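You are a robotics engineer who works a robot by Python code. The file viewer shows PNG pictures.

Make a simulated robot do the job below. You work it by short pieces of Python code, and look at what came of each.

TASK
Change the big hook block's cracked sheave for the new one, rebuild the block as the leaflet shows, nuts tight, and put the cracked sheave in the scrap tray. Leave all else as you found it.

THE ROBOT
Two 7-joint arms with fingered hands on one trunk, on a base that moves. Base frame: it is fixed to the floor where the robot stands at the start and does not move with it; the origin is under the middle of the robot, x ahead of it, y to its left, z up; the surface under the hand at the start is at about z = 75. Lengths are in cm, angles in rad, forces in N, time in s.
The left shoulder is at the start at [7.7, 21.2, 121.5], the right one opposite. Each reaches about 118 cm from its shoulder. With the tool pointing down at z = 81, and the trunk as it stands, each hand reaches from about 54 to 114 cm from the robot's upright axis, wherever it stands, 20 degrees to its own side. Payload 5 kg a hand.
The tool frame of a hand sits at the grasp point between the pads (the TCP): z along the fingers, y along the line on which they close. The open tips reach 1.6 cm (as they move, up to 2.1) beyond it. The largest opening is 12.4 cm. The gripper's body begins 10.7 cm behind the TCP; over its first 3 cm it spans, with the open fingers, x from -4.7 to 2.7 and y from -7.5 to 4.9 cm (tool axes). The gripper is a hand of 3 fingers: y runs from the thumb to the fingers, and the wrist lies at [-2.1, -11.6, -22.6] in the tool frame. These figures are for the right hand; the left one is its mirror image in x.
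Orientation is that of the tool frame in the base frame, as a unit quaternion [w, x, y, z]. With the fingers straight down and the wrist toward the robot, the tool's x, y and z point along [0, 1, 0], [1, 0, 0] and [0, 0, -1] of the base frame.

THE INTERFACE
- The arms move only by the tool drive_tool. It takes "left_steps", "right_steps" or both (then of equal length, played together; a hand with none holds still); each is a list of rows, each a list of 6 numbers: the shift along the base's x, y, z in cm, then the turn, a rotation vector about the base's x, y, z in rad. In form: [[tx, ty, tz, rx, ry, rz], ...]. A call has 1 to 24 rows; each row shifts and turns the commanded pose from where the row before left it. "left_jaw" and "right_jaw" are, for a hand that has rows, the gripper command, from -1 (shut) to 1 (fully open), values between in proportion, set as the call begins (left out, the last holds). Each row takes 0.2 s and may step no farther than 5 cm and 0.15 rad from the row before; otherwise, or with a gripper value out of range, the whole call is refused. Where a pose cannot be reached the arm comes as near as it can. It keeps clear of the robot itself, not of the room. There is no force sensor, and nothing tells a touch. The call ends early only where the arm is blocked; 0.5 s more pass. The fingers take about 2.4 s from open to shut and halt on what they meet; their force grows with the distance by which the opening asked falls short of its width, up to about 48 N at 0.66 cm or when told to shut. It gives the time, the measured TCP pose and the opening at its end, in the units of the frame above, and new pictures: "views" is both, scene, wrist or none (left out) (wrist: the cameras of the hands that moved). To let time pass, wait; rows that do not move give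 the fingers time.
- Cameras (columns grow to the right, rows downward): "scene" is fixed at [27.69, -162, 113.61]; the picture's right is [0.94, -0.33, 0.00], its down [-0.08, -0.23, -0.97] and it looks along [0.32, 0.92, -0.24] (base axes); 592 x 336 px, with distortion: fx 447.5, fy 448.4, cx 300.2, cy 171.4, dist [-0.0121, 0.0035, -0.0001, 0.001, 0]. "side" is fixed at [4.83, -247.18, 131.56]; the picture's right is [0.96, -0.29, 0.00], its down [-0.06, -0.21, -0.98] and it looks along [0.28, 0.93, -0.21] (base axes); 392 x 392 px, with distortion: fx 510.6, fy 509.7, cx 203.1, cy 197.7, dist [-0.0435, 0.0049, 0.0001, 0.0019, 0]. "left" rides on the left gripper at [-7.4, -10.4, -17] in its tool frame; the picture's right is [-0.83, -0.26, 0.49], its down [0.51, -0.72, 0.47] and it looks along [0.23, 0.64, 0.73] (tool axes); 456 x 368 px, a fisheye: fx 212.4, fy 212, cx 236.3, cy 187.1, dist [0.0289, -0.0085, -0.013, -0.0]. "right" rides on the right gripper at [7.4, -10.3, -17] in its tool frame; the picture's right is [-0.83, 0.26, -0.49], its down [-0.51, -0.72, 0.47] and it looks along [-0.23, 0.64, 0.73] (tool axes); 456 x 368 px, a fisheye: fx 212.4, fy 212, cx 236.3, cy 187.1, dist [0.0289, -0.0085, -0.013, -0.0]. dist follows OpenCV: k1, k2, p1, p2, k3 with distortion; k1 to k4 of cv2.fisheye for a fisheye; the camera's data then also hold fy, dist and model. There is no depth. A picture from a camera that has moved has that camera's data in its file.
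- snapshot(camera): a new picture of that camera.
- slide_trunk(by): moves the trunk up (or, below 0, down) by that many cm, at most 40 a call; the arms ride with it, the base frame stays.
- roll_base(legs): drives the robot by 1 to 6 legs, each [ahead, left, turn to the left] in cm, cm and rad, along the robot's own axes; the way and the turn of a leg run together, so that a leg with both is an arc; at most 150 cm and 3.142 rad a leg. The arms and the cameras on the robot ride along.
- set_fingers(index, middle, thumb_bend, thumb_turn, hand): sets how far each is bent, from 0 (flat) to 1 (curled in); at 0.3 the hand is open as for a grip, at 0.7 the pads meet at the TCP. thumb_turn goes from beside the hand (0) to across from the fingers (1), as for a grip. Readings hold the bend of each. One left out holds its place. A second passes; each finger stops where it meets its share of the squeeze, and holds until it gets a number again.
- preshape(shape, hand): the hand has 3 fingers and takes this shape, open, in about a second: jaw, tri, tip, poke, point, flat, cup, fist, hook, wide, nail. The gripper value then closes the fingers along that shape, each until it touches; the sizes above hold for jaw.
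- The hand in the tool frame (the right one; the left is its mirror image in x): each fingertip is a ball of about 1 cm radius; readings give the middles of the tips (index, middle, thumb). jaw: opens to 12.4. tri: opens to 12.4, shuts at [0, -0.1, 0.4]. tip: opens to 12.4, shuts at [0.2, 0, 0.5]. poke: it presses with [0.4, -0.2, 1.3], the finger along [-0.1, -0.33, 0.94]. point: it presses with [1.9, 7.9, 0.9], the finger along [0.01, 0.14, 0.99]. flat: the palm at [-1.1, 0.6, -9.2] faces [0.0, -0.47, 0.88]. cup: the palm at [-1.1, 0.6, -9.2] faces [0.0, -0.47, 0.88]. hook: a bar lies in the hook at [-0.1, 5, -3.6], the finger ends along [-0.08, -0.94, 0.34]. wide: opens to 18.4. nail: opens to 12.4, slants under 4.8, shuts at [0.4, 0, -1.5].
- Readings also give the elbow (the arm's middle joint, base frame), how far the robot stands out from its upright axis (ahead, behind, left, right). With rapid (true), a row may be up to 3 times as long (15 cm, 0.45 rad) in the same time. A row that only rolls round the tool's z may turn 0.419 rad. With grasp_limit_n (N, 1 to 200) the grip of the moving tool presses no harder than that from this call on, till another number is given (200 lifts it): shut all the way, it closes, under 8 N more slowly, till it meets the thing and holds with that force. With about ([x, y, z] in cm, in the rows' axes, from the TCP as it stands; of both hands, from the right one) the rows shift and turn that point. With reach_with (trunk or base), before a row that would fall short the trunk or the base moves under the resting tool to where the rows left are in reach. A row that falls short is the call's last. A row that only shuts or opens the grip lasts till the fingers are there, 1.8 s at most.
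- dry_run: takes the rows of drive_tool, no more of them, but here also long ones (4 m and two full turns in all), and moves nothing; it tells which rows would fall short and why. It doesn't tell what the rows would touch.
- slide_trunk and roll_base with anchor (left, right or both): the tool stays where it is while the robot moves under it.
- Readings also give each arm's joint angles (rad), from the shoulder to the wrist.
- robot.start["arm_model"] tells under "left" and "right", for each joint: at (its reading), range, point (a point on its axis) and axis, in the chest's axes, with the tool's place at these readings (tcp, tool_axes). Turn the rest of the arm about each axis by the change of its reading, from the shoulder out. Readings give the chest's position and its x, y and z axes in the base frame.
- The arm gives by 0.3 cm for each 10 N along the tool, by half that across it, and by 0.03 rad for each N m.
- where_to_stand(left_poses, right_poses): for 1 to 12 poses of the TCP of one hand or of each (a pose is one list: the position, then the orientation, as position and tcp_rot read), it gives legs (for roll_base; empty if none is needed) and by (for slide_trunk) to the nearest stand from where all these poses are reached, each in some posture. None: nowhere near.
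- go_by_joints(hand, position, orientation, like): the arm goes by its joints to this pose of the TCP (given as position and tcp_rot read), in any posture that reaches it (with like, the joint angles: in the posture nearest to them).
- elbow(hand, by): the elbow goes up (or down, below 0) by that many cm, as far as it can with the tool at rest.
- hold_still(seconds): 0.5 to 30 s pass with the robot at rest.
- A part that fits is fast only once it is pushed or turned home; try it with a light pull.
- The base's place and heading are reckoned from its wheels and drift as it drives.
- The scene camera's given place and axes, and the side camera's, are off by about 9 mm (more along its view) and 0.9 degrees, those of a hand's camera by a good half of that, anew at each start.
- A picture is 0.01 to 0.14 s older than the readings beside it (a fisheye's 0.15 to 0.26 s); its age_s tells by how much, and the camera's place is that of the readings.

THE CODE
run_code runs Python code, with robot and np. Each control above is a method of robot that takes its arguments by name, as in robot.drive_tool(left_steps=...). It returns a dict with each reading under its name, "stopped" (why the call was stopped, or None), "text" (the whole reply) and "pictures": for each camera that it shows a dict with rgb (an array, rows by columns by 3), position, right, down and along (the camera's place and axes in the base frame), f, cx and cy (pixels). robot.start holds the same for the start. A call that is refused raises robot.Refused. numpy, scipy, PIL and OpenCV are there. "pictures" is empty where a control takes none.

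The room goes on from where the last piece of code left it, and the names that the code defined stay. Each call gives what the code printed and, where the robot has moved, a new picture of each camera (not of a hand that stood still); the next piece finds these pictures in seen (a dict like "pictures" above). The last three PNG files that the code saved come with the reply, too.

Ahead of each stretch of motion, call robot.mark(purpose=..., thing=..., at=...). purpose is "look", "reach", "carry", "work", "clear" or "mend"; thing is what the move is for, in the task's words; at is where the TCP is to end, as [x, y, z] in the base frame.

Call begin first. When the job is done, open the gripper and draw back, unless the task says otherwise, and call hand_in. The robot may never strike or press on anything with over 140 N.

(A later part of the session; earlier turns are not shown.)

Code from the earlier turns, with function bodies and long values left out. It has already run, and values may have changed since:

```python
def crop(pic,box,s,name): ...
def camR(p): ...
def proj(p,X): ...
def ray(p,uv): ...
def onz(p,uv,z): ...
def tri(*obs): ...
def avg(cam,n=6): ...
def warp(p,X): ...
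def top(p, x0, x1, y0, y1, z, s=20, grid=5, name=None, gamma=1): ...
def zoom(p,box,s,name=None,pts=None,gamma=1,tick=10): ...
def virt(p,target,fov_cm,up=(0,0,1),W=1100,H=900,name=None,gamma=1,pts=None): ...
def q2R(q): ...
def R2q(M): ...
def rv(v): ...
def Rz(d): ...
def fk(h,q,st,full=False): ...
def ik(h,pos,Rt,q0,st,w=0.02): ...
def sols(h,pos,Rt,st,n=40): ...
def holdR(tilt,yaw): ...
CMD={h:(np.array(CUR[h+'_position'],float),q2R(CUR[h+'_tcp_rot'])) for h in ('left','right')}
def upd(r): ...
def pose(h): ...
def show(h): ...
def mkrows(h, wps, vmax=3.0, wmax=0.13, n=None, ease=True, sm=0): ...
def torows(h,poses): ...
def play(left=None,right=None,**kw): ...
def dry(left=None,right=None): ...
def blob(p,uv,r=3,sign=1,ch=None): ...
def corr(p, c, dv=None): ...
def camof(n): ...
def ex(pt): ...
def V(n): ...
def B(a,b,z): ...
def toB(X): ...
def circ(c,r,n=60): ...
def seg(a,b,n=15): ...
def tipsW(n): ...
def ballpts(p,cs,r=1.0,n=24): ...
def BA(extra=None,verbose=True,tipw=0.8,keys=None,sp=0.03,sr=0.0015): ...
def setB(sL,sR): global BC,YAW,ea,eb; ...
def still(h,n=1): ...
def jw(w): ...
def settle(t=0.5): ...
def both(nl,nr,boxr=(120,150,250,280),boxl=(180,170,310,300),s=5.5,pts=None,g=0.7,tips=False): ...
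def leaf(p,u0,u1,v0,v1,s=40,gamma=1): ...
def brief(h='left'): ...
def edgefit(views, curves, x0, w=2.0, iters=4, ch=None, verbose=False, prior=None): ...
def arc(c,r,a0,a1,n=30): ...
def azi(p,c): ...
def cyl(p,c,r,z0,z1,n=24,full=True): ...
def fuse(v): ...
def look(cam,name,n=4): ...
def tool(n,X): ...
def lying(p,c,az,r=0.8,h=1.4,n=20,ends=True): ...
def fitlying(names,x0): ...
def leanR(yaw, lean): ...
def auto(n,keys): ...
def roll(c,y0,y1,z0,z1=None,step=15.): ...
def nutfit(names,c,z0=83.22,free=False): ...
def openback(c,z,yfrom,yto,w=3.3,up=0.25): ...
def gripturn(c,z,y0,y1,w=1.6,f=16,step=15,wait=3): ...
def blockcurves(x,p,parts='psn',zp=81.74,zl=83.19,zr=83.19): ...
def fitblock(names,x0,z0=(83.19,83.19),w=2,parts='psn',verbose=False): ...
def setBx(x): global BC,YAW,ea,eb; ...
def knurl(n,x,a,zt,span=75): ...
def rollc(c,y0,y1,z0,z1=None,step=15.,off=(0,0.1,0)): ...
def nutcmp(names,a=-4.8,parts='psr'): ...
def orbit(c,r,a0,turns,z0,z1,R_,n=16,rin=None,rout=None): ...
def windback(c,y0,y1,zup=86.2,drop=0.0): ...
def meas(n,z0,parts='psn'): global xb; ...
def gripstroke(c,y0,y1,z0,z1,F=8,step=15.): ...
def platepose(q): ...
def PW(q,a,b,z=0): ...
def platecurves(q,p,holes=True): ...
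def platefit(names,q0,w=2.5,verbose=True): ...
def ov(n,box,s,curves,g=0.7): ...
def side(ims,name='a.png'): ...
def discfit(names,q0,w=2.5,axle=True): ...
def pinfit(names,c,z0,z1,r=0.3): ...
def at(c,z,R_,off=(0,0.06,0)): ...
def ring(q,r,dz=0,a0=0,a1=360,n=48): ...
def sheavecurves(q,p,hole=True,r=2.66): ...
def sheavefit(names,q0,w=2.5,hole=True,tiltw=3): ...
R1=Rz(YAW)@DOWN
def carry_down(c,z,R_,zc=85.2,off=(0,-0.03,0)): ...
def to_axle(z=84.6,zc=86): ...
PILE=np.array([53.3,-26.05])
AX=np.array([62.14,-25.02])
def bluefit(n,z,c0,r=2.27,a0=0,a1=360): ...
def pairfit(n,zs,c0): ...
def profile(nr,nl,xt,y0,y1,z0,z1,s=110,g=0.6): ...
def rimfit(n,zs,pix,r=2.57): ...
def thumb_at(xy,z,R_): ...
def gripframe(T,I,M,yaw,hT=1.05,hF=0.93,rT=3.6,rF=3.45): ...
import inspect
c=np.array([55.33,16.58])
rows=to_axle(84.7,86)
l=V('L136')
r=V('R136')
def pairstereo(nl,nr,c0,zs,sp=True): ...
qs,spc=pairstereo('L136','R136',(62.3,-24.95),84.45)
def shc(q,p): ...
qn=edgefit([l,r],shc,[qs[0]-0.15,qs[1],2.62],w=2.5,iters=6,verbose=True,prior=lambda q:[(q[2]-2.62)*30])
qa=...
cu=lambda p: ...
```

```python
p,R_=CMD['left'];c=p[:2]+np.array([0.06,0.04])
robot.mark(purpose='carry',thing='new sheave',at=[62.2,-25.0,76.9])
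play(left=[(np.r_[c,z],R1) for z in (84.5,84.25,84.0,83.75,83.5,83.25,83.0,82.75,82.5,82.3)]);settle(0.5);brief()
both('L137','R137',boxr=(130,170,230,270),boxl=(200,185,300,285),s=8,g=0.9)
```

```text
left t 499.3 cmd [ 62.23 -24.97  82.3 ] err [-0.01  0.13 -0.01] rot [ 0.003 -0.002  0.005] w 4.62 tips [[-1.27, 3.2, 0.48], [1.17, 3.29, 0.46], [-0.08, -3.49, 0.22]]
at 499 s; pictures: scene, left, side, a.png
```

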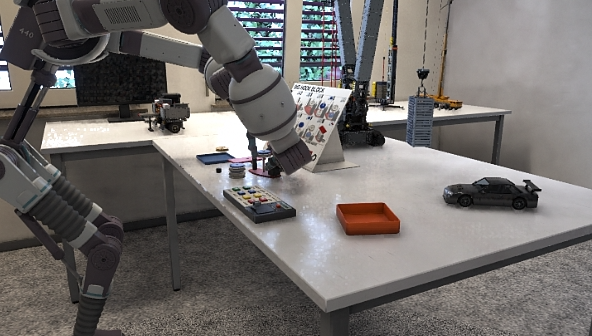

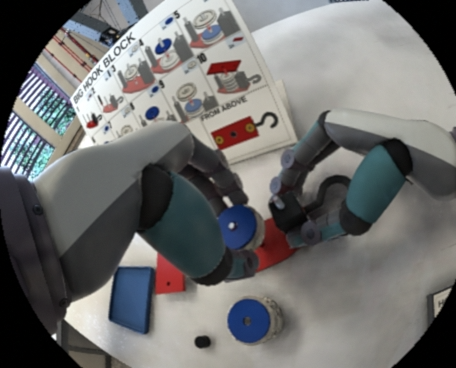

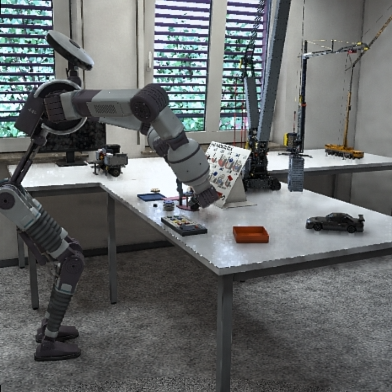

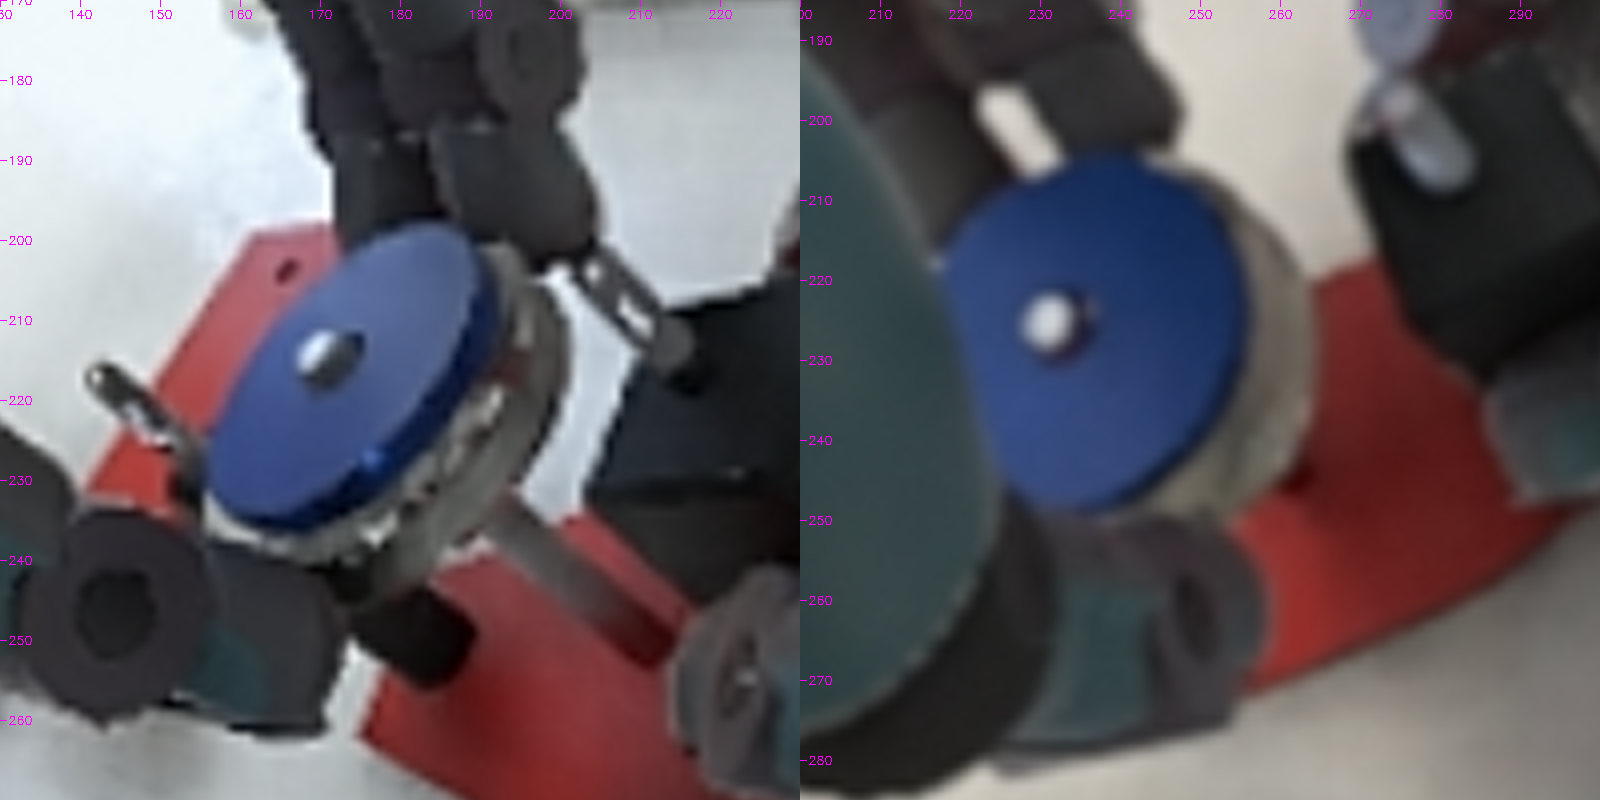

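```python
c=CMD['left'][0][:2]+np.array([0,-0.04])
play(left=mkrows('left',[(np.r_[c,77.6],R1)],n=7)+[(np.r_[c,z],R1) for z in (77.25,77.0,76.92)]);settle(0.5);brief()
both('L138','R138',boxr=(150,190,250,290),boxl=(200,185,300,285),s=8,g=0.9)
qs,spc=pairstereo('L138','R138',(62.2,-25.0),76.7)
```

```text
left t 501.9 cmd [ 62.23 -25.01  76.92] err [-0.14  0.05  0.19] rot [ 0.004 -0.005  0.005] w 4.68 tips [[-1.31, 3.11, 0.53], [1.18, 3.23, 0.48], [-0.08, -3.49, 0.22]]
med res 0.29 n 111
spacer [ 62.15 -24.81  77.37] [ 1.9 -1.4]
at 502 s; pictures: scene, left, side, a.png
```

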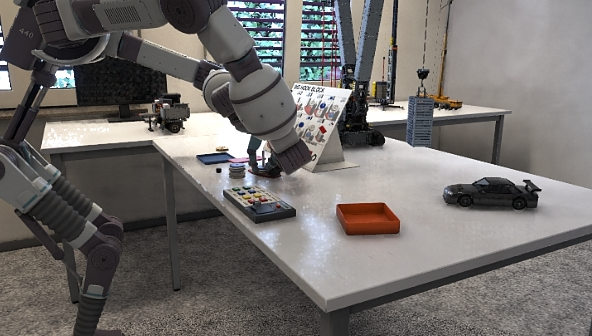

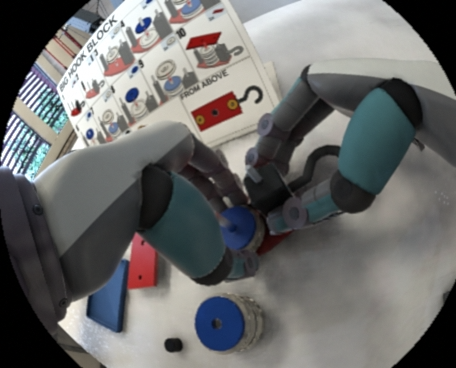

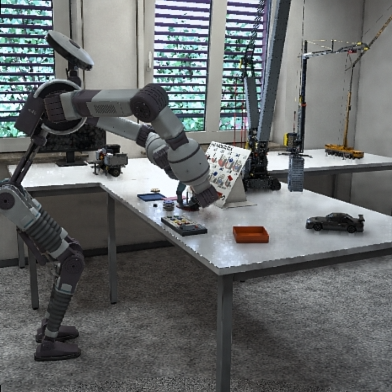

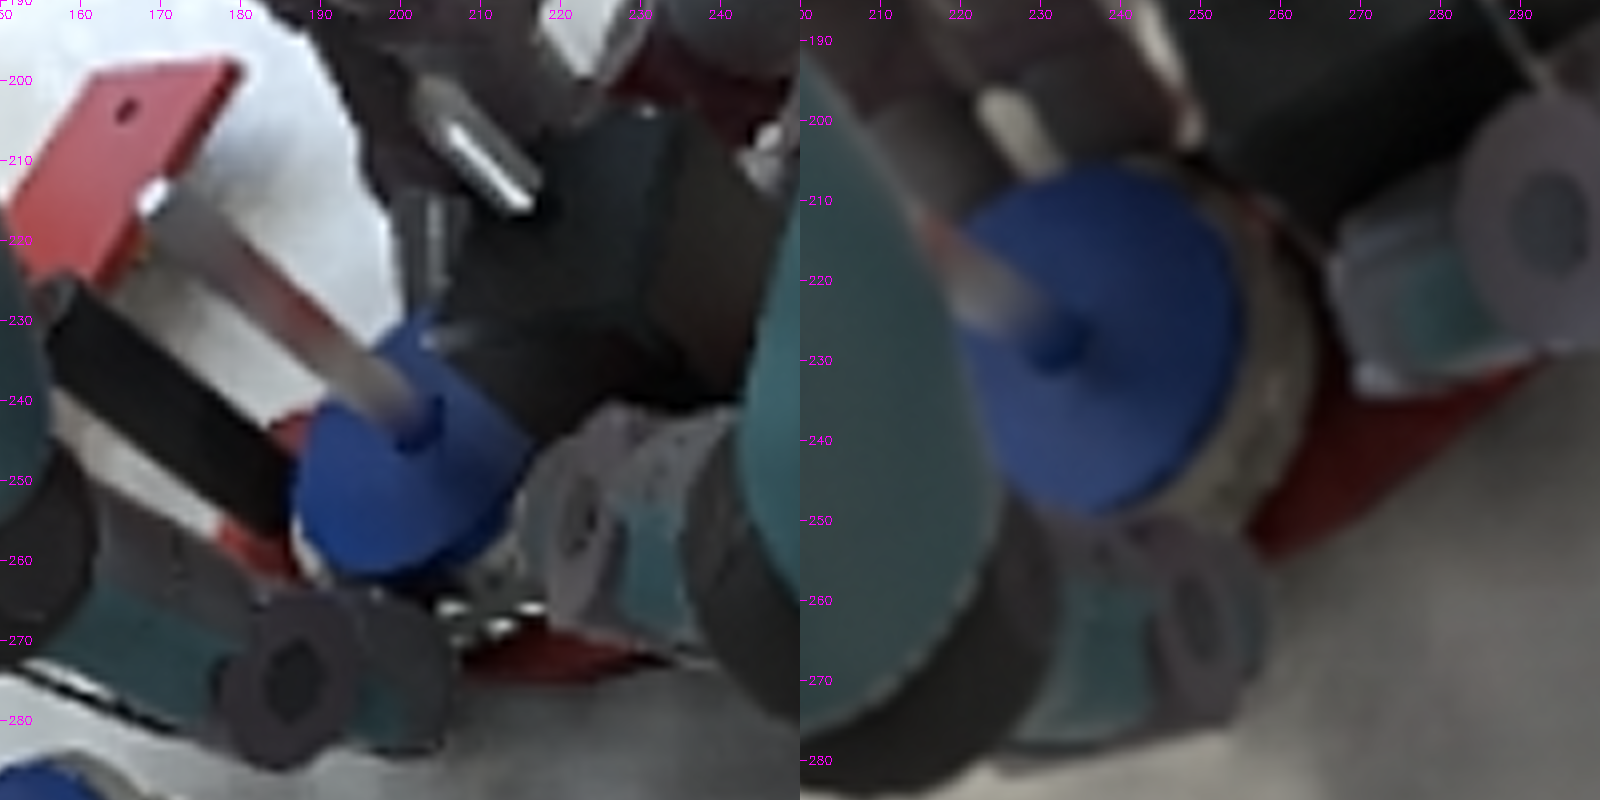

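```python
qs,spc=pairstereo('L137','R137',PILE,78.66)
def shc2(q,p,zs,a0=-60,a1=60):
    Q=[q[0],q[1],zs,0,0];a=azi(p,np.array(Q[:3]));return [ring(Q,2.62,0,a+a0,a+a1,20),ring(Q,2.62,-1.0,a+a0,a+a1,20)]
l=V('L137');r=V('R137')
qn=edgefit([l,r],lambda q,p:shc2(q,p,qs[2]-0.49),qs[:2],w=2,iters=6,verbose=True);print(qn)
cu=lambda p:spc(qs,p)+shc2(qn,p,qs[2]-0.49)+shc2(qn,p,qs[2]-0.49-1.5)+shc2(qn,p,qs[2]-0.49-2.5)
side([ov('L137',(220,285,295,355),11,cu(l),0.9),ov('R137',(125,275,200,345),11,cu(r),0.9)],'a.png')
```

```text
med res 0.30 n 149
spacer [ 53.22 -26.01  79.  ] [ 0.7 -0.3]
med res 0.30 n 60
[ 53.14577551 -26.10832949]
at 502 s; pictures: a.png
```

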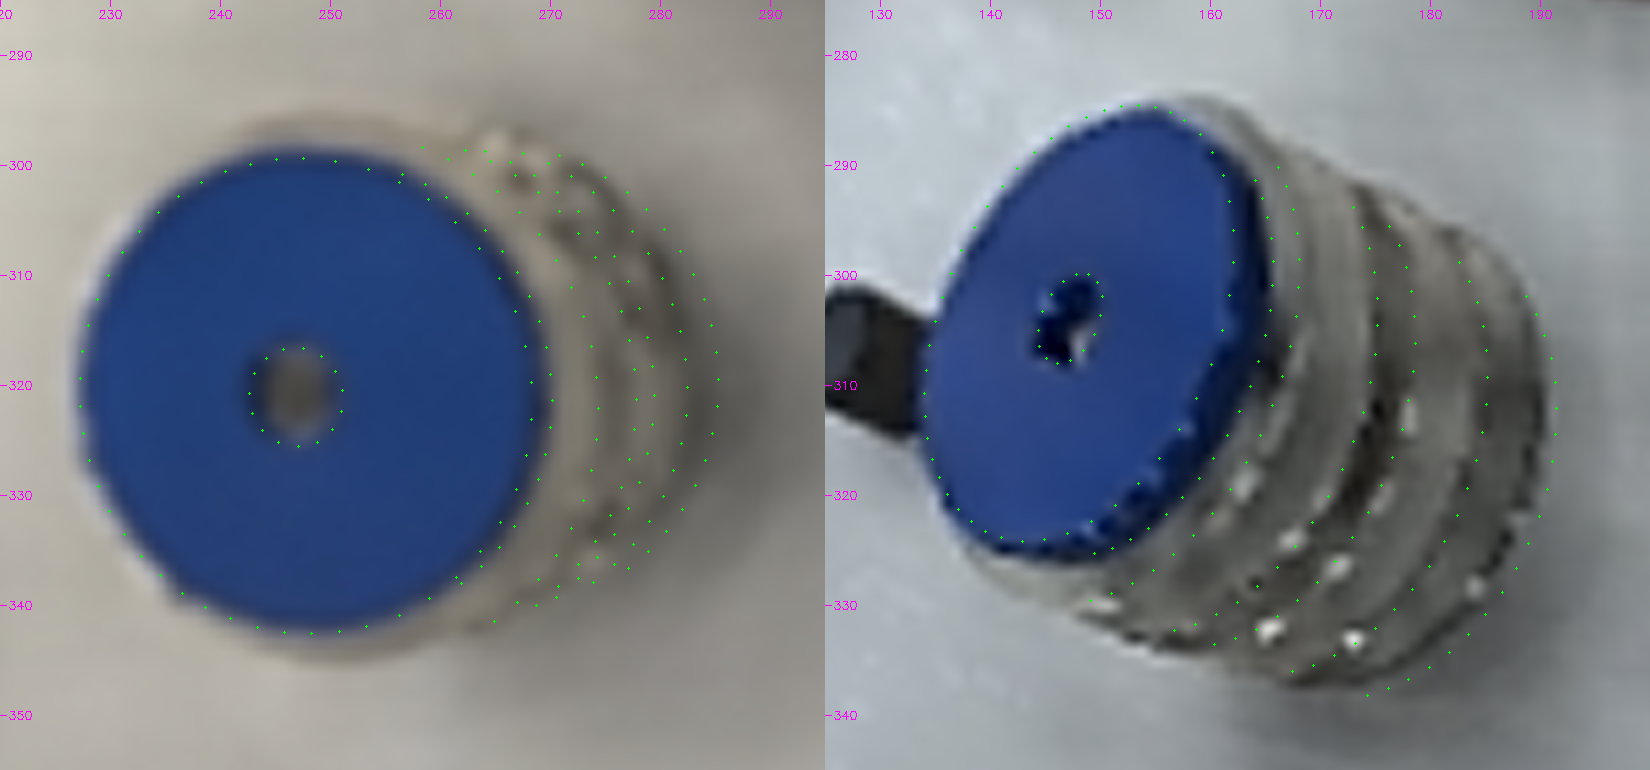

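```python
def axle_to(c,z,R_=None,zc=85.3):
    R_=R1 if R_ is None else R_
    p=CMD['left'][0];t=at(c,z,R_,(0,-0.03,0))[0];d=t[:2]-p[:2];u=d/np.linalg.norm(d)
    return mkrows('left',[(np.r_[p[:2],zc-1.0],R1),(np.r_[p[:2]+1.2*u,zc],R1),(np.r_[t[:2]-2.0*u,zc-0.3],R_),(np.r_[t[:2],z+3.3],R_),(np.r_[t[:2],z+0.8],R_)],vmax=2.0,sm=1)+[(t+[0,0,0.25],R_),(t,R_)]
robot.mark(purpose='clear',thing='new sheave',at=[62.2,-25.0,84.3])
play(left=still('left',3),left_jaw=jw(6.4));brief()
robot.mark(purpose='reach',thing='second sheave',at=[53.3,-26.0,78.8])
rows=axle_to(np.array([53.3,-26.08]),78.78)
play(left=rows);settle(0.5);brief()
both('L139','R139',boxr=(110,200,250,340),boxl=(190,140,330,280),s=6,g=0.9)
```

```text
left t 503.9 cmd [ 62.23 -25.01  76.92] err [-0.09  0.04  0.05] rot [0.001 0.002 0.005] w 6.14 tips [[-1.33, 4.12, 0.52], [1.27, 4.27, 0.42], [0.01, -4.22, 0.33]]
left t 507.5 cmd [ 53.33 -26.07  78.78] err [-0.05  0.17 -0.08] rot [0.001 0.002 0.005] w 6.14 tips [[-1.33, 4.12, 0.52], [1.27, 4.27, 0.42], [0.01, -4.22, 0.33]]
at 508 s; pictures: scene, left, side, a.png
```

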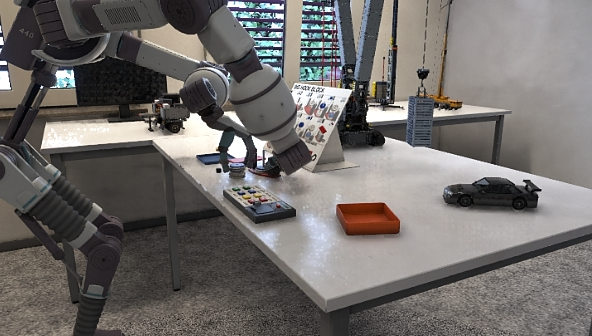

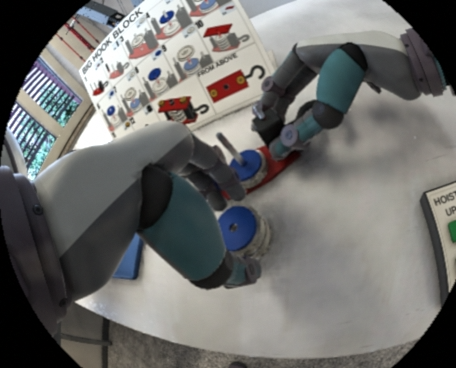

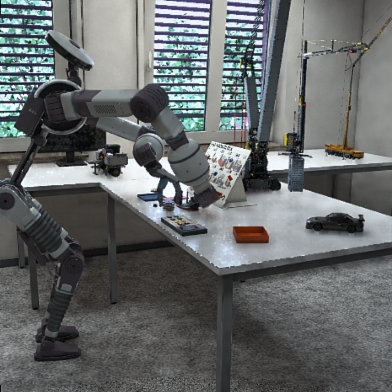

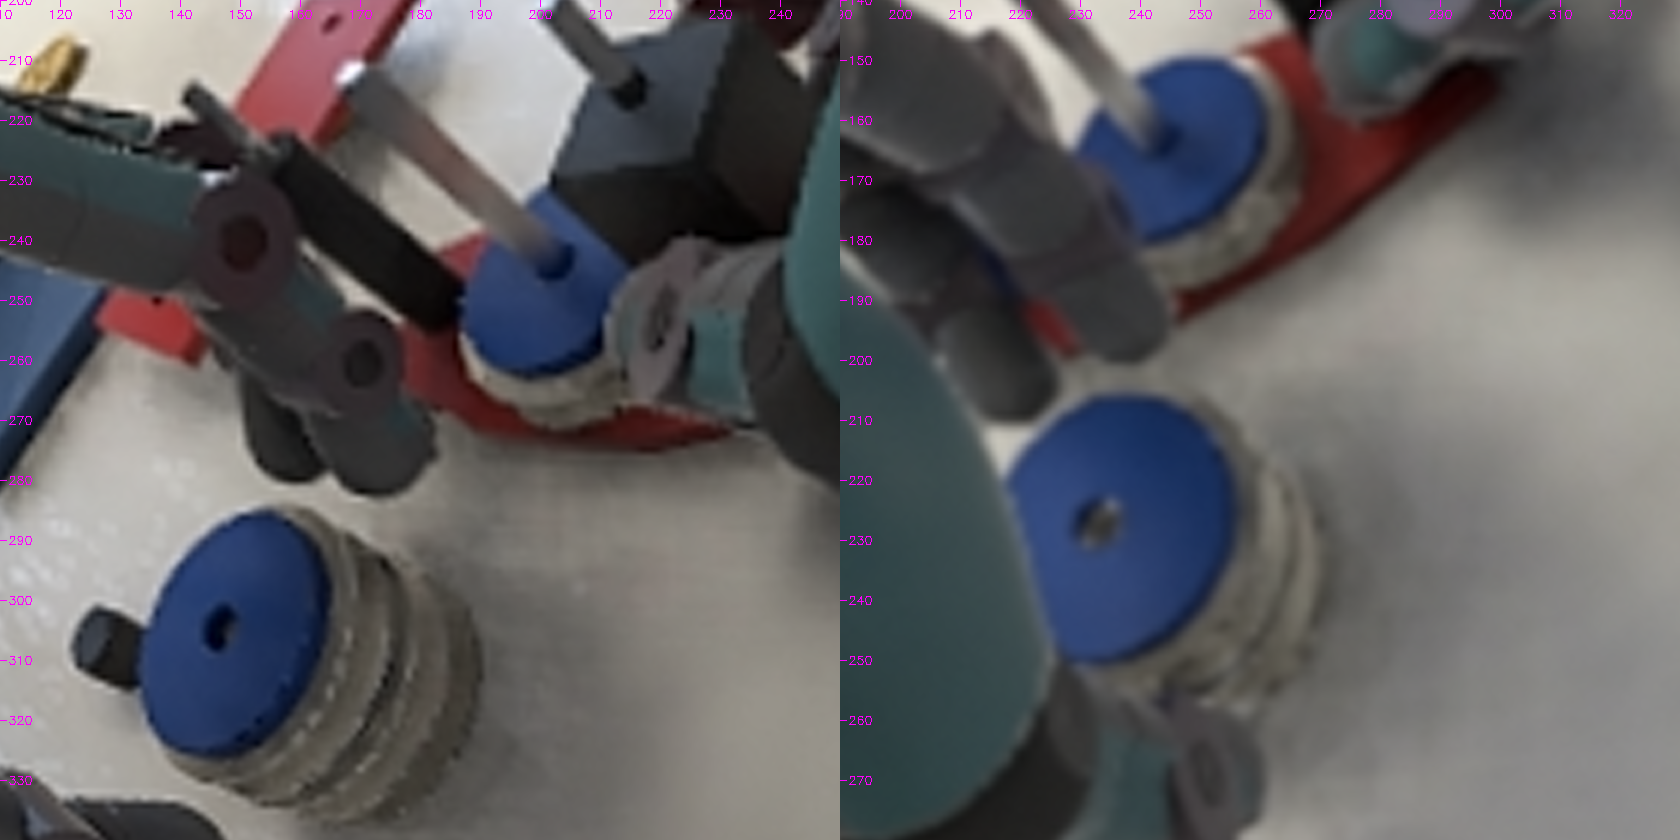

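```python
p,R_=CMD['left']
play(left=[(p+[-0.05,-0.1,0],R_)]*3,left_jaw=-1,grasp_limit_n=4);brief()
robot.mark(purpose='carry',thing='second sheave',at=[62.2,-25.0,84.6])
AX=np.array([62.2,-24.99])
p,R_=CMD['left']
rows=[(p+[0,0,0.3],R_),(p+[0,0,1.0],R_)];CMD0=CMD['left'];CMD['left']=rows[-1];rows+=to_axle(84.6,85.4);CMD['left']=CMD0
play(left=rows);settle(0.6);brief()
def hovercheck(n,sp=True,zs=None):
    look('left','L%d'%n);look('right','R%d'%n);l=V('L%d'%n);r=V('R%d'%n);zs=CMD['left'][0][2]-0.2 if zs is None else zs
    qs,spc=pairstereo('L%d'%n,'R%d'%n,AX,zs)
    def shc(q,p):
        Q=[q[0],q[1],qs[2]-0.49,qs[3],qs[4]];a=azi(p,np.array(Q[:3]));return [ring(Q,2.62,0,a-15,a+65,20),ring(Q,2.62,-1.0,a-15,a+65,20)]
    qn=edgefit([l,r],shc,[qs[0],qs[1]],w=2.5,iters=6,verbose=True);print('sheave',qn.round(2))
    cu=lambda p:spc(qs,p)+shc(qn,p)+cyl(p,qa,qa[2],75.7,82.85,n=14)
    side([ov('L%d'%n,(210,195,280,265),12,cu(l),0.9),ov('R%d'%n,(135,175,220,260),10,cu(r),0.9)],'a.png');return qs,qn
qs,qn=hovercheck(140)
```

```text
left t 508.6 cmd [ 53.28 -26.17  78.78] err [ 0.04  0.07 -0.04] rot [0.001 0.002 0.005] w 4.83 tips [[-1.24, 3.26, 0.49], [1.21, 3.45, 0.55], [0.04, -3.45, 0.42]]
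left t 511.3 cmd [ 62.23 -24.98  84.6 ] err [-0.03  0.06 -0.34] rot [0.001 0.002 0.005] w 4.71 tips [[-1.32, 3.15, 0.48], [1.15, 3.29, 0.37], [0.04, -3.45, 0.42]]
med res 0.19 n 141
spacer [ 62.02 -25.01  84.77] [ 0.  -0.5]
med res 0.29 n 62
sheave [ 61.98 -25.07]
at 511 s; pictures: scene, left, side, a.png
```

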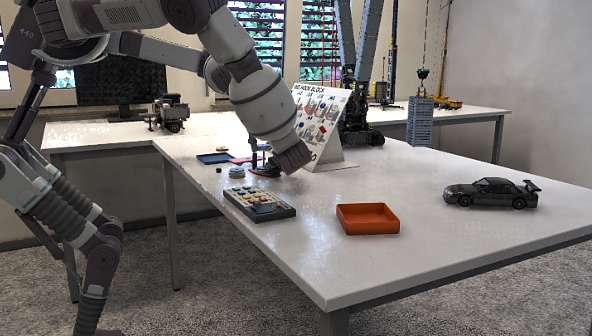

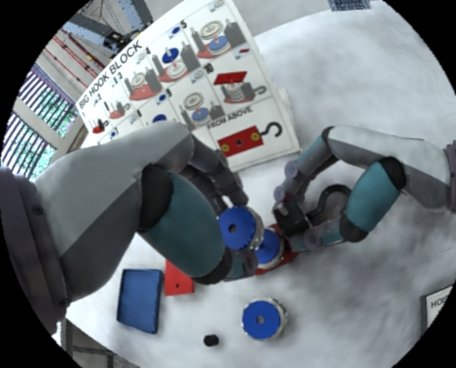

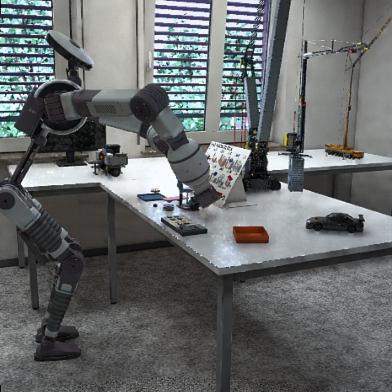

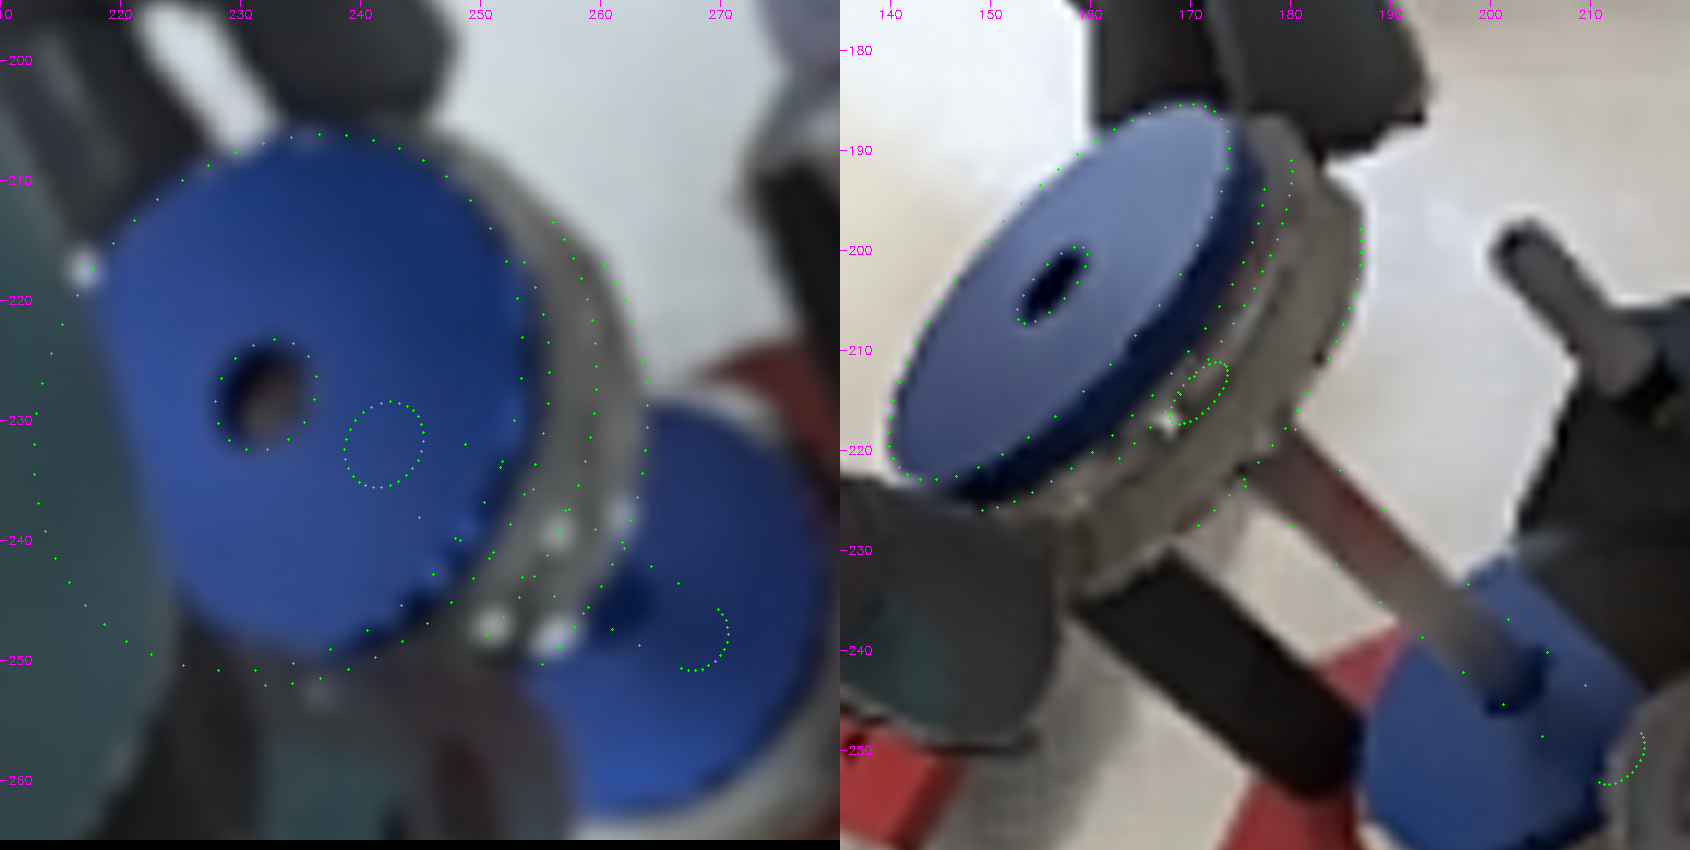

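```python
def axlines(q,p,z0,z1,r=0.38):
    a=azi(p,np.r_[q[:2],z1]);out=[]
    for s in(87,-87):
        e=arc(np.r_[q[:2],0],r,a+s,a+s,1)[0];out.append(seg(e+[0,0,z0],e+[0,0,z1],14))
    return out
l9,r9=V('L139'),V('R139')
qa1=edgefit([l9,r9],lambda q,p:axlines(q,p,78,82.3,q[2]),[62.2,-25,0.38],w=2.5,iters=6,verbose=True);print(qa1)
l,r=V('L140'),V('R140')
qa2=edgefit([r],lambda q,p:axlines(q,p,78,81.3,0.38),qa1[:2],w=2.5,iters=6,verbose=True,prior=lambda q:[(q[1]-qa1[1])*5]);print(qa2)
qb=edgefit([l],lambda q,p:[arc(np.r_[q[:2],77.19],2.27,-150,-40,30)],qa1[:2],w=3,iters=6,verbose=True,ch=[-0.6,-0.4,1.0]);print('seated spacer in L140',qb)
qb9=edgefit([l9,r9],lambda q,p:[arc(q[:3],2.27,-170,10,30) if p is l9 else arc(q[:3],2.27,90,250,30)],np.r_[qa1[:2],77.19],w=3,iters=6,verbose=True,ch=[-0.6,-0.4,1.0]);print('seated spacer 139',qb9)
side([ov('L139',(205,120,275,195),10,axlines(qa1,l9,77.2,82.8)+[arc(qb9,2.27,0,360,40)],0.9),ov('R139',(160,200,230,275),10,axlines(qa1,r9,77.2,82.8)+[arc(qb9,2.27,0,360,40)],0.9)],'a.png')
side([ov('L140',(225,205,295,275),10,axlines(qa1,l,77.2,82.8)+[arc(qb9,2.27,0,360,40)],0.9),ov('R140',(160,200,230,275),10,axlines(qa1,r,77.2,82.8)+[arc(qb9,2.27,0,360,40)],0.9)],'b.png')
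show('right')
```

```text
med res 0.25 n 56
[ 62.14044493 -24.81726156   0.37782478]
med res 0.28 n 29
[ 62.20640002 -24.81338936]
med res 0.13 n 29
seated spacer in L140 [ 62.22635731 -24.75332113]
med res 0.31 n 58
seated spacer 139 [ 61.97428265 -24.88346035  77.33830621]
right t 511.3 pos [ 64.58 -29.1   78.74] err [0.12 0.15 0.09] rot err [-0.    -0.003 -0.001] w 2.03 tips [[0.78, 2.06, 0.51], [-1.63, 2.01, 0.52], [0.03, -2.3, 0.31]] bend [0.63, 0.63, 0.61, 1.0] elbow [39.2, -56.65, 124.09] q [-0.871, 2.265, 0.346, 1.489, 0.702, 0.963, 1.819]
at 511 s; pictures: a.png, b.png
```

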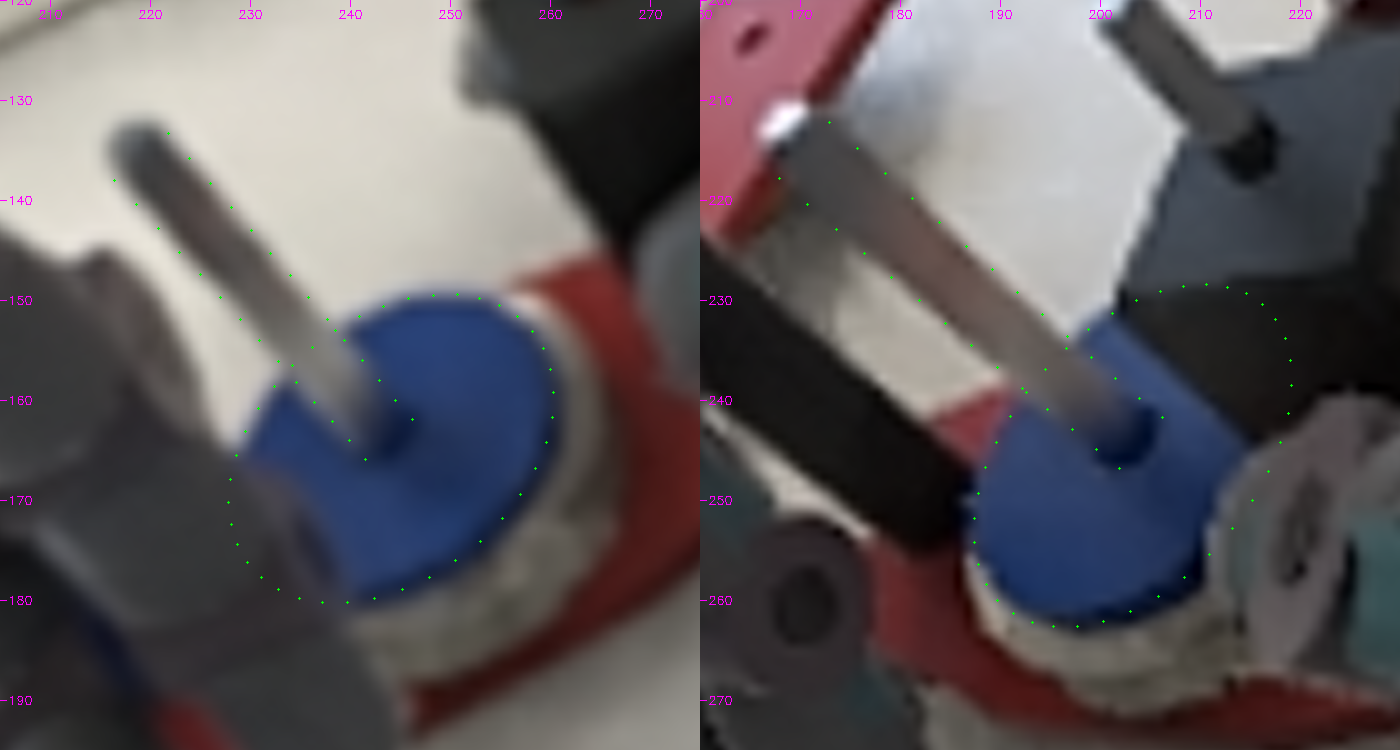

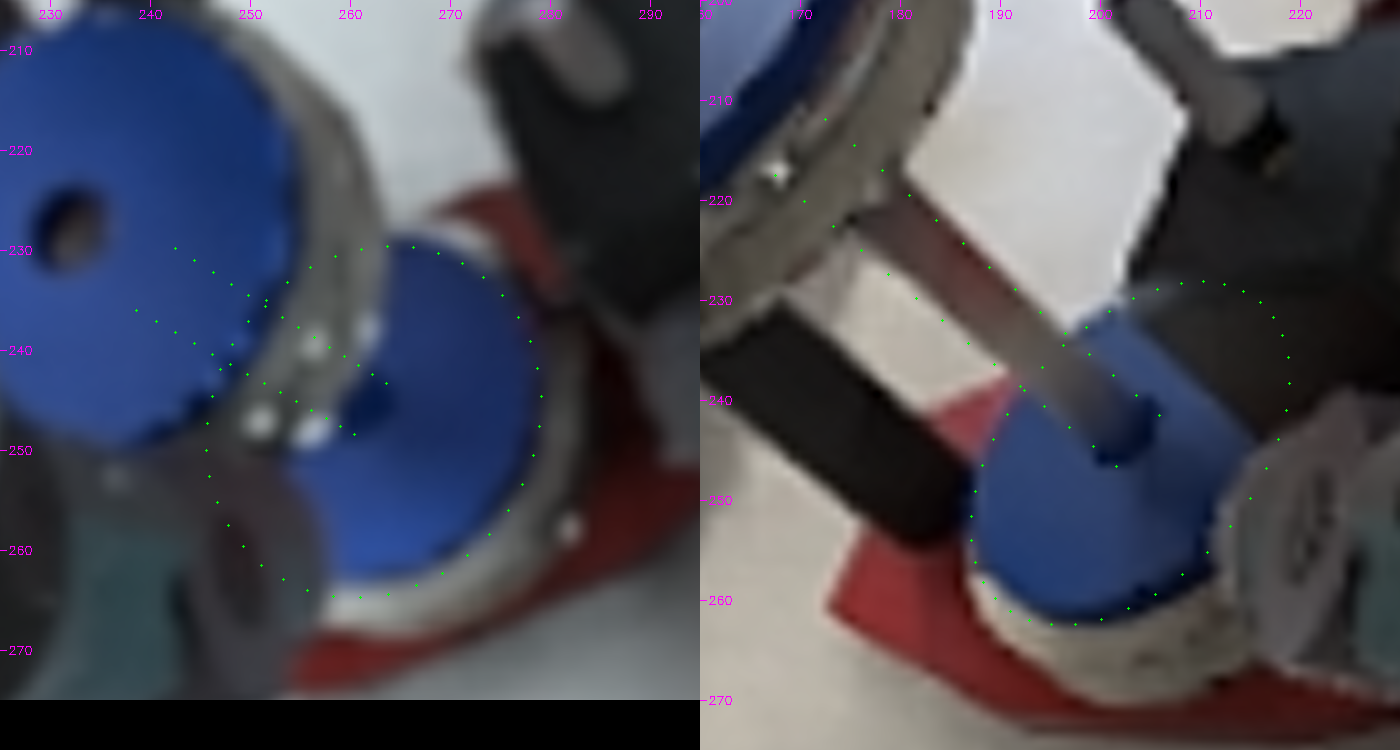

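```python
p,R_=CMD['left'];c=p[:2]+np.array([0.2,0.19])
play(left=[(np.r_[0.5*(c+p[:2]),84.55],R1),(np.r_[c,84.45],R1)]);settle(0.5);brief()
qs,qn=hovercheck(141)
l,r=V('L141'),V('R141')
qa2=edgefit([r],lambda q,p:axlines(q,p,79.5,81.2,0.38),qa2[:2],w=2.5,iters=6,verbose=True,prior=lambda q:[(q[1]+24.81)*5]);print(qa2)
qb=edgefit([l],lambda q,p:[arc(np.r_[q[:2],77.19],2.27,-150,-40,30)],qa1[:2],w=3,iters=6,verbose=True,ch=[-0.6,-0.4,1.0]);print('seated spacer',qb)
```

```text
left t 512.4 cmd [ 62.43 -24.79  84.45] err [-0.08 -0.02 -0.2 ] rot [0.001 0.002 0.005] w 4.71 tips [[-1.32, 3.15, 0.48], [1.15, 3.29, 0.37], [0.04, -3.45, 0.42]]
med res 0.18 n 133
spacer [ 62.28 -24.84  84.77] [-0.1 -0.5]
med res 0.30 n 66
sheave [ 62.34 -24.88]
med res 0.18 n 29
[ 62.21427854 -24.80897204]
med res 0.13 n 28
seated spacer [ 62.09057767 -24.72790684]
at 512 s; pictures: scene, side, a.png
```

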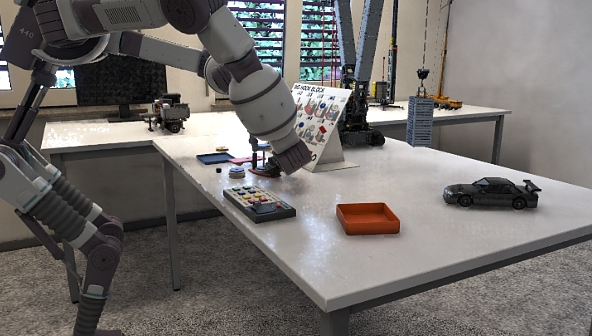

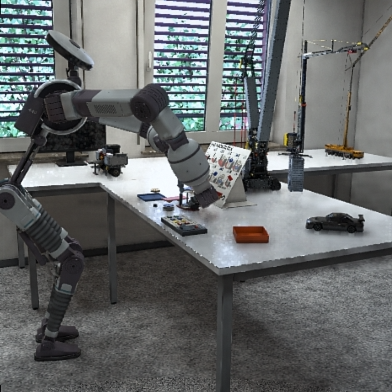

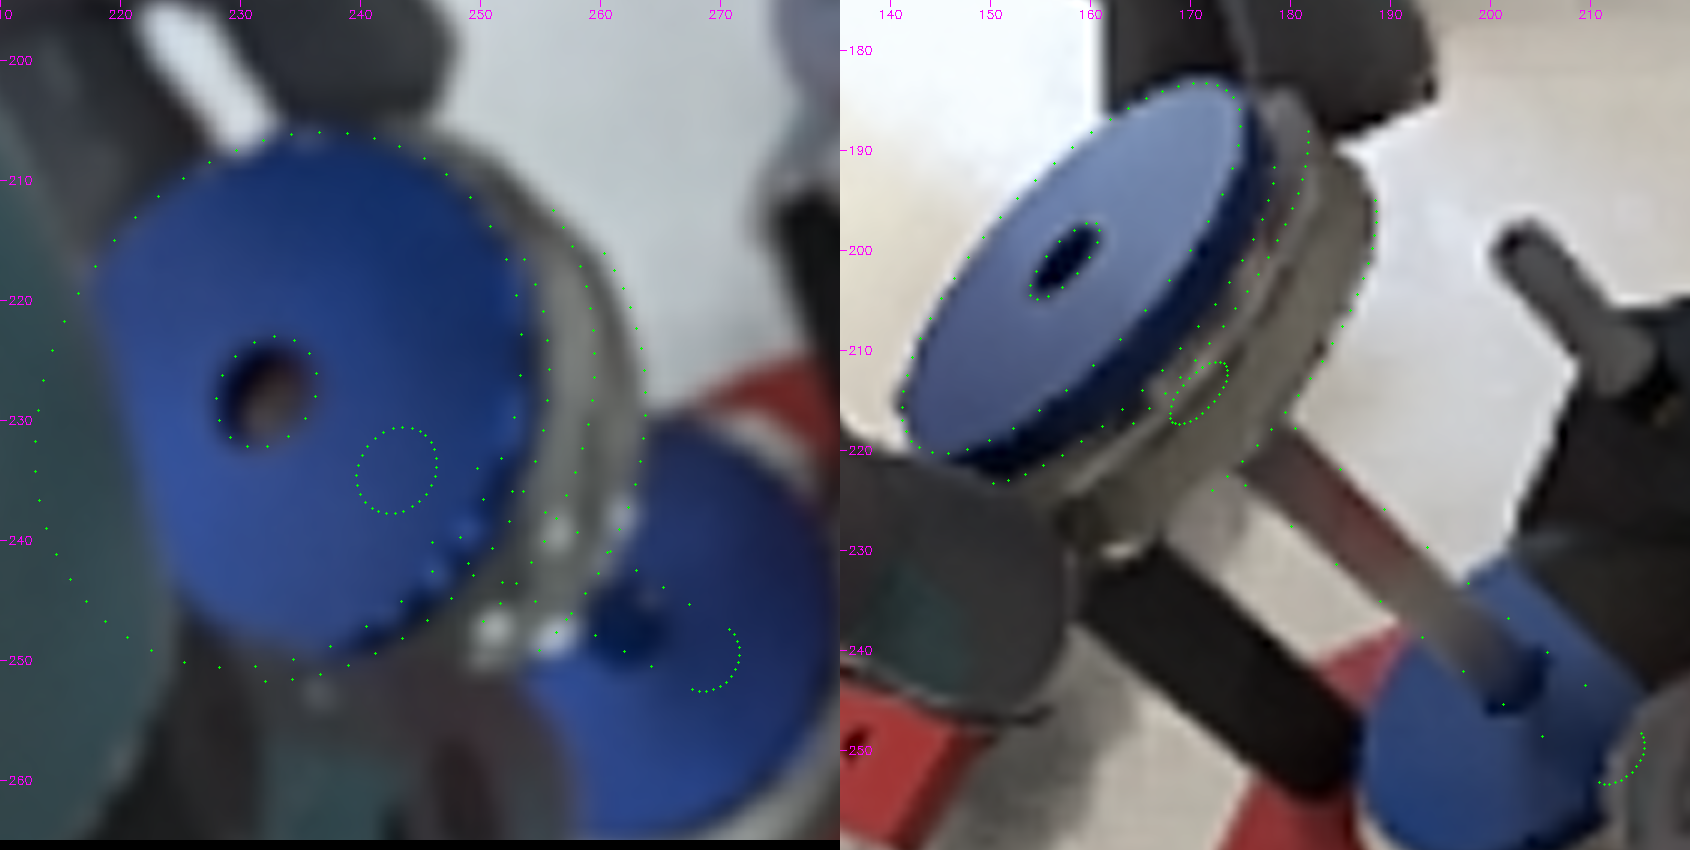

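```python
p,R_=CMD['left'];c=p[:2]+np.array([-0.1,0.02])
robot.mark(purpose='carry',thing='second sheave',at=[62.3,-24.8,78.2])
play(left=[(np.r_[c,z],R1) for z in (84.3,84.05,83.8,83.55,83.3,83.0,82.7,82.4,82.1)]);settle(0.5);brief()
both('L142','R142',boxr=(130,170,230,270),boxl=(200,185,300,285),s=8,g=0.9)
```

```text
left t 515.1 cmd [ 62.33 -24.77  82.1 ] err [ 0.01 -0.05 -0.14] rot [0.001 0.002 0.005] w 4.71 tips [[-1.32, 3.15, 0.48], [1.15, 3.29, 0.37], [0.04, -3.45, 0.42]]
at 515 s; pictures: scene, left, side, a.png
```

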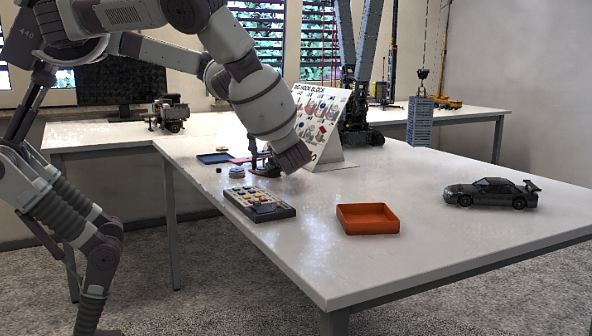

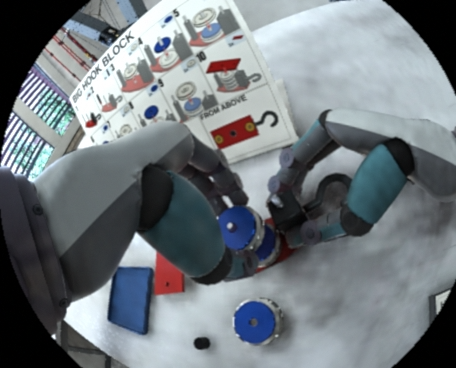

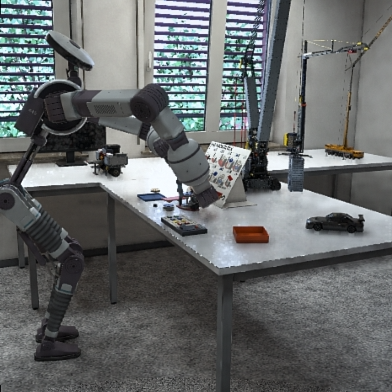

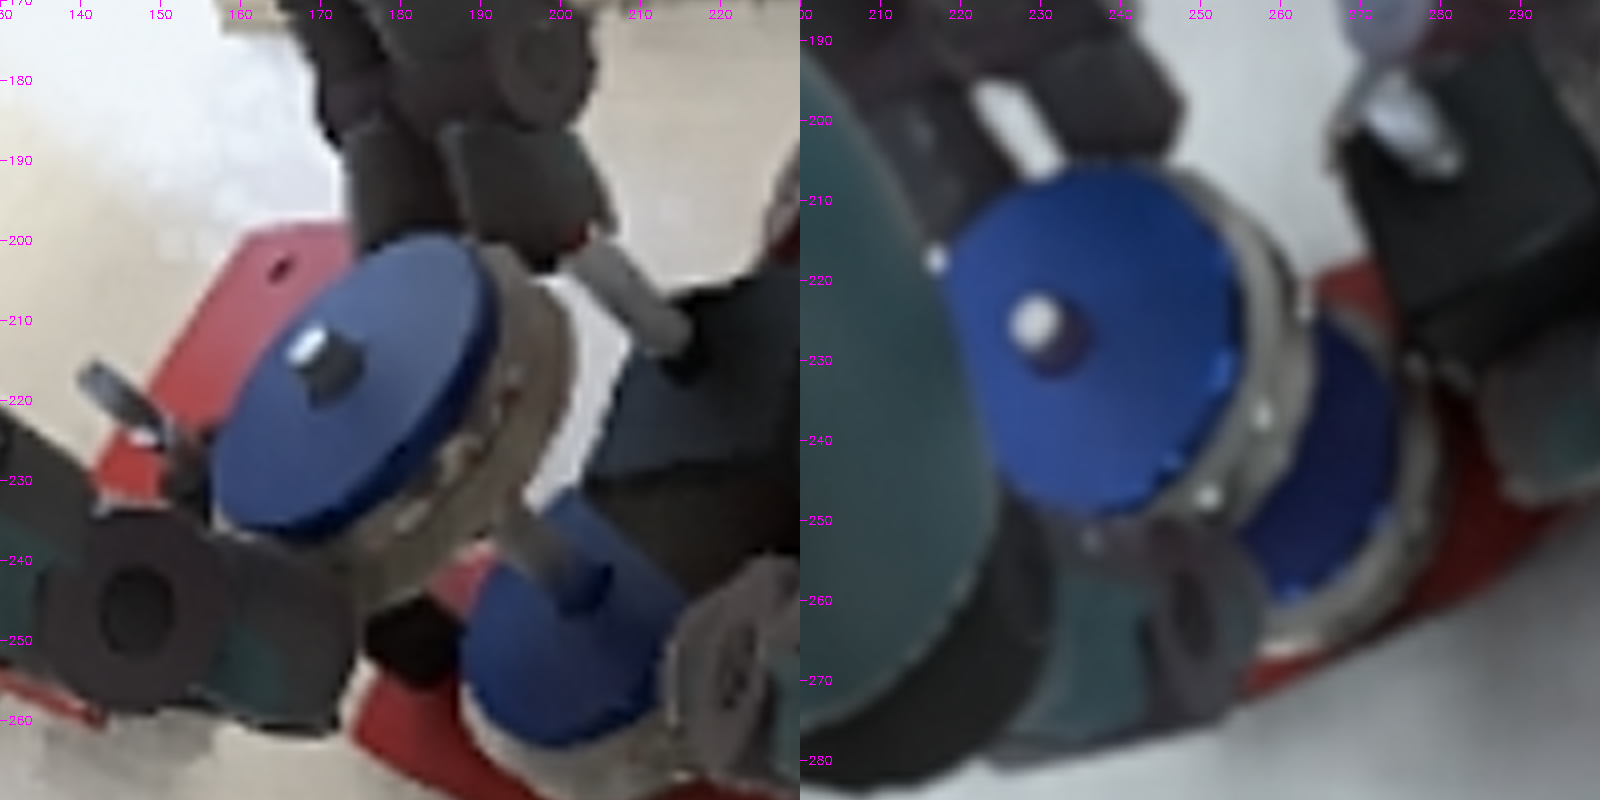

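```python
qs3,spc=pairstereo('L142','R142',PILE,77.1)
c=CMD['left'][0][:2]+np.array([-0.04,-0.02])
play(left=mkrows('left',[(np.r_[c,78.9],R1)],n=5)+[(np.r_[c,z],R1) for z in (78.55,78.35,78.28)]);brief()
robot.mark(purpose='clear',thing='second sheave',at=[62.3,-24.8,84.3])
play(left=still('left',3),left_jaw=jw(6.4));brief()
robot.mark(purpose='reach',thing='third sheave',at=[round(qs3[0],1),round(qs3[1],1),77.3])
rows=axle_to(qs3[:2]+[0.05,-0.1],77.3)
play(left=rows);settle(0.5);brief()
both('L143','R143',boxr=(110,200,250,340),boxl=(190,140,330,280),s=6,g=0.9)
```

```text
med res 0.28 n 144
spacer [ 53.13 -26.02  77.54] [0.6 0.8]
left t 517.0 cmd [ 62.29 -24.79  78.28] err [-0.08 -0.01 -0.04] rot [0.001 0.002 0.005] w 4.75 tips [[-1.32, 3.15, 0.48], [1.15, 3.29, 0.37], [-0.05, -3.35, 0.28]]
left t 518.8 cmd [ 62.29 -24.79  78.28] err [-0.1   0.02 -0.07] rot [0.001 0.002 0.005] w 6.35 tips [[-1.19, 4.13, 0.41], [1.2, 4.14, 0.41], [0.05, -4.35, 0.41]]
left t 522.5 cmd [ 53.2  -26.11  77.3 ] err [-0.    0.09  0.02] rot [0.001 0.002 0.005] w 6.35 tips [[-1.13, 4.16, 0.45], [1.2, 4.14, 0.41], [0.05, -4.35, 0.41]]
at 523 s; pictures: scene, left, side, a.png
```

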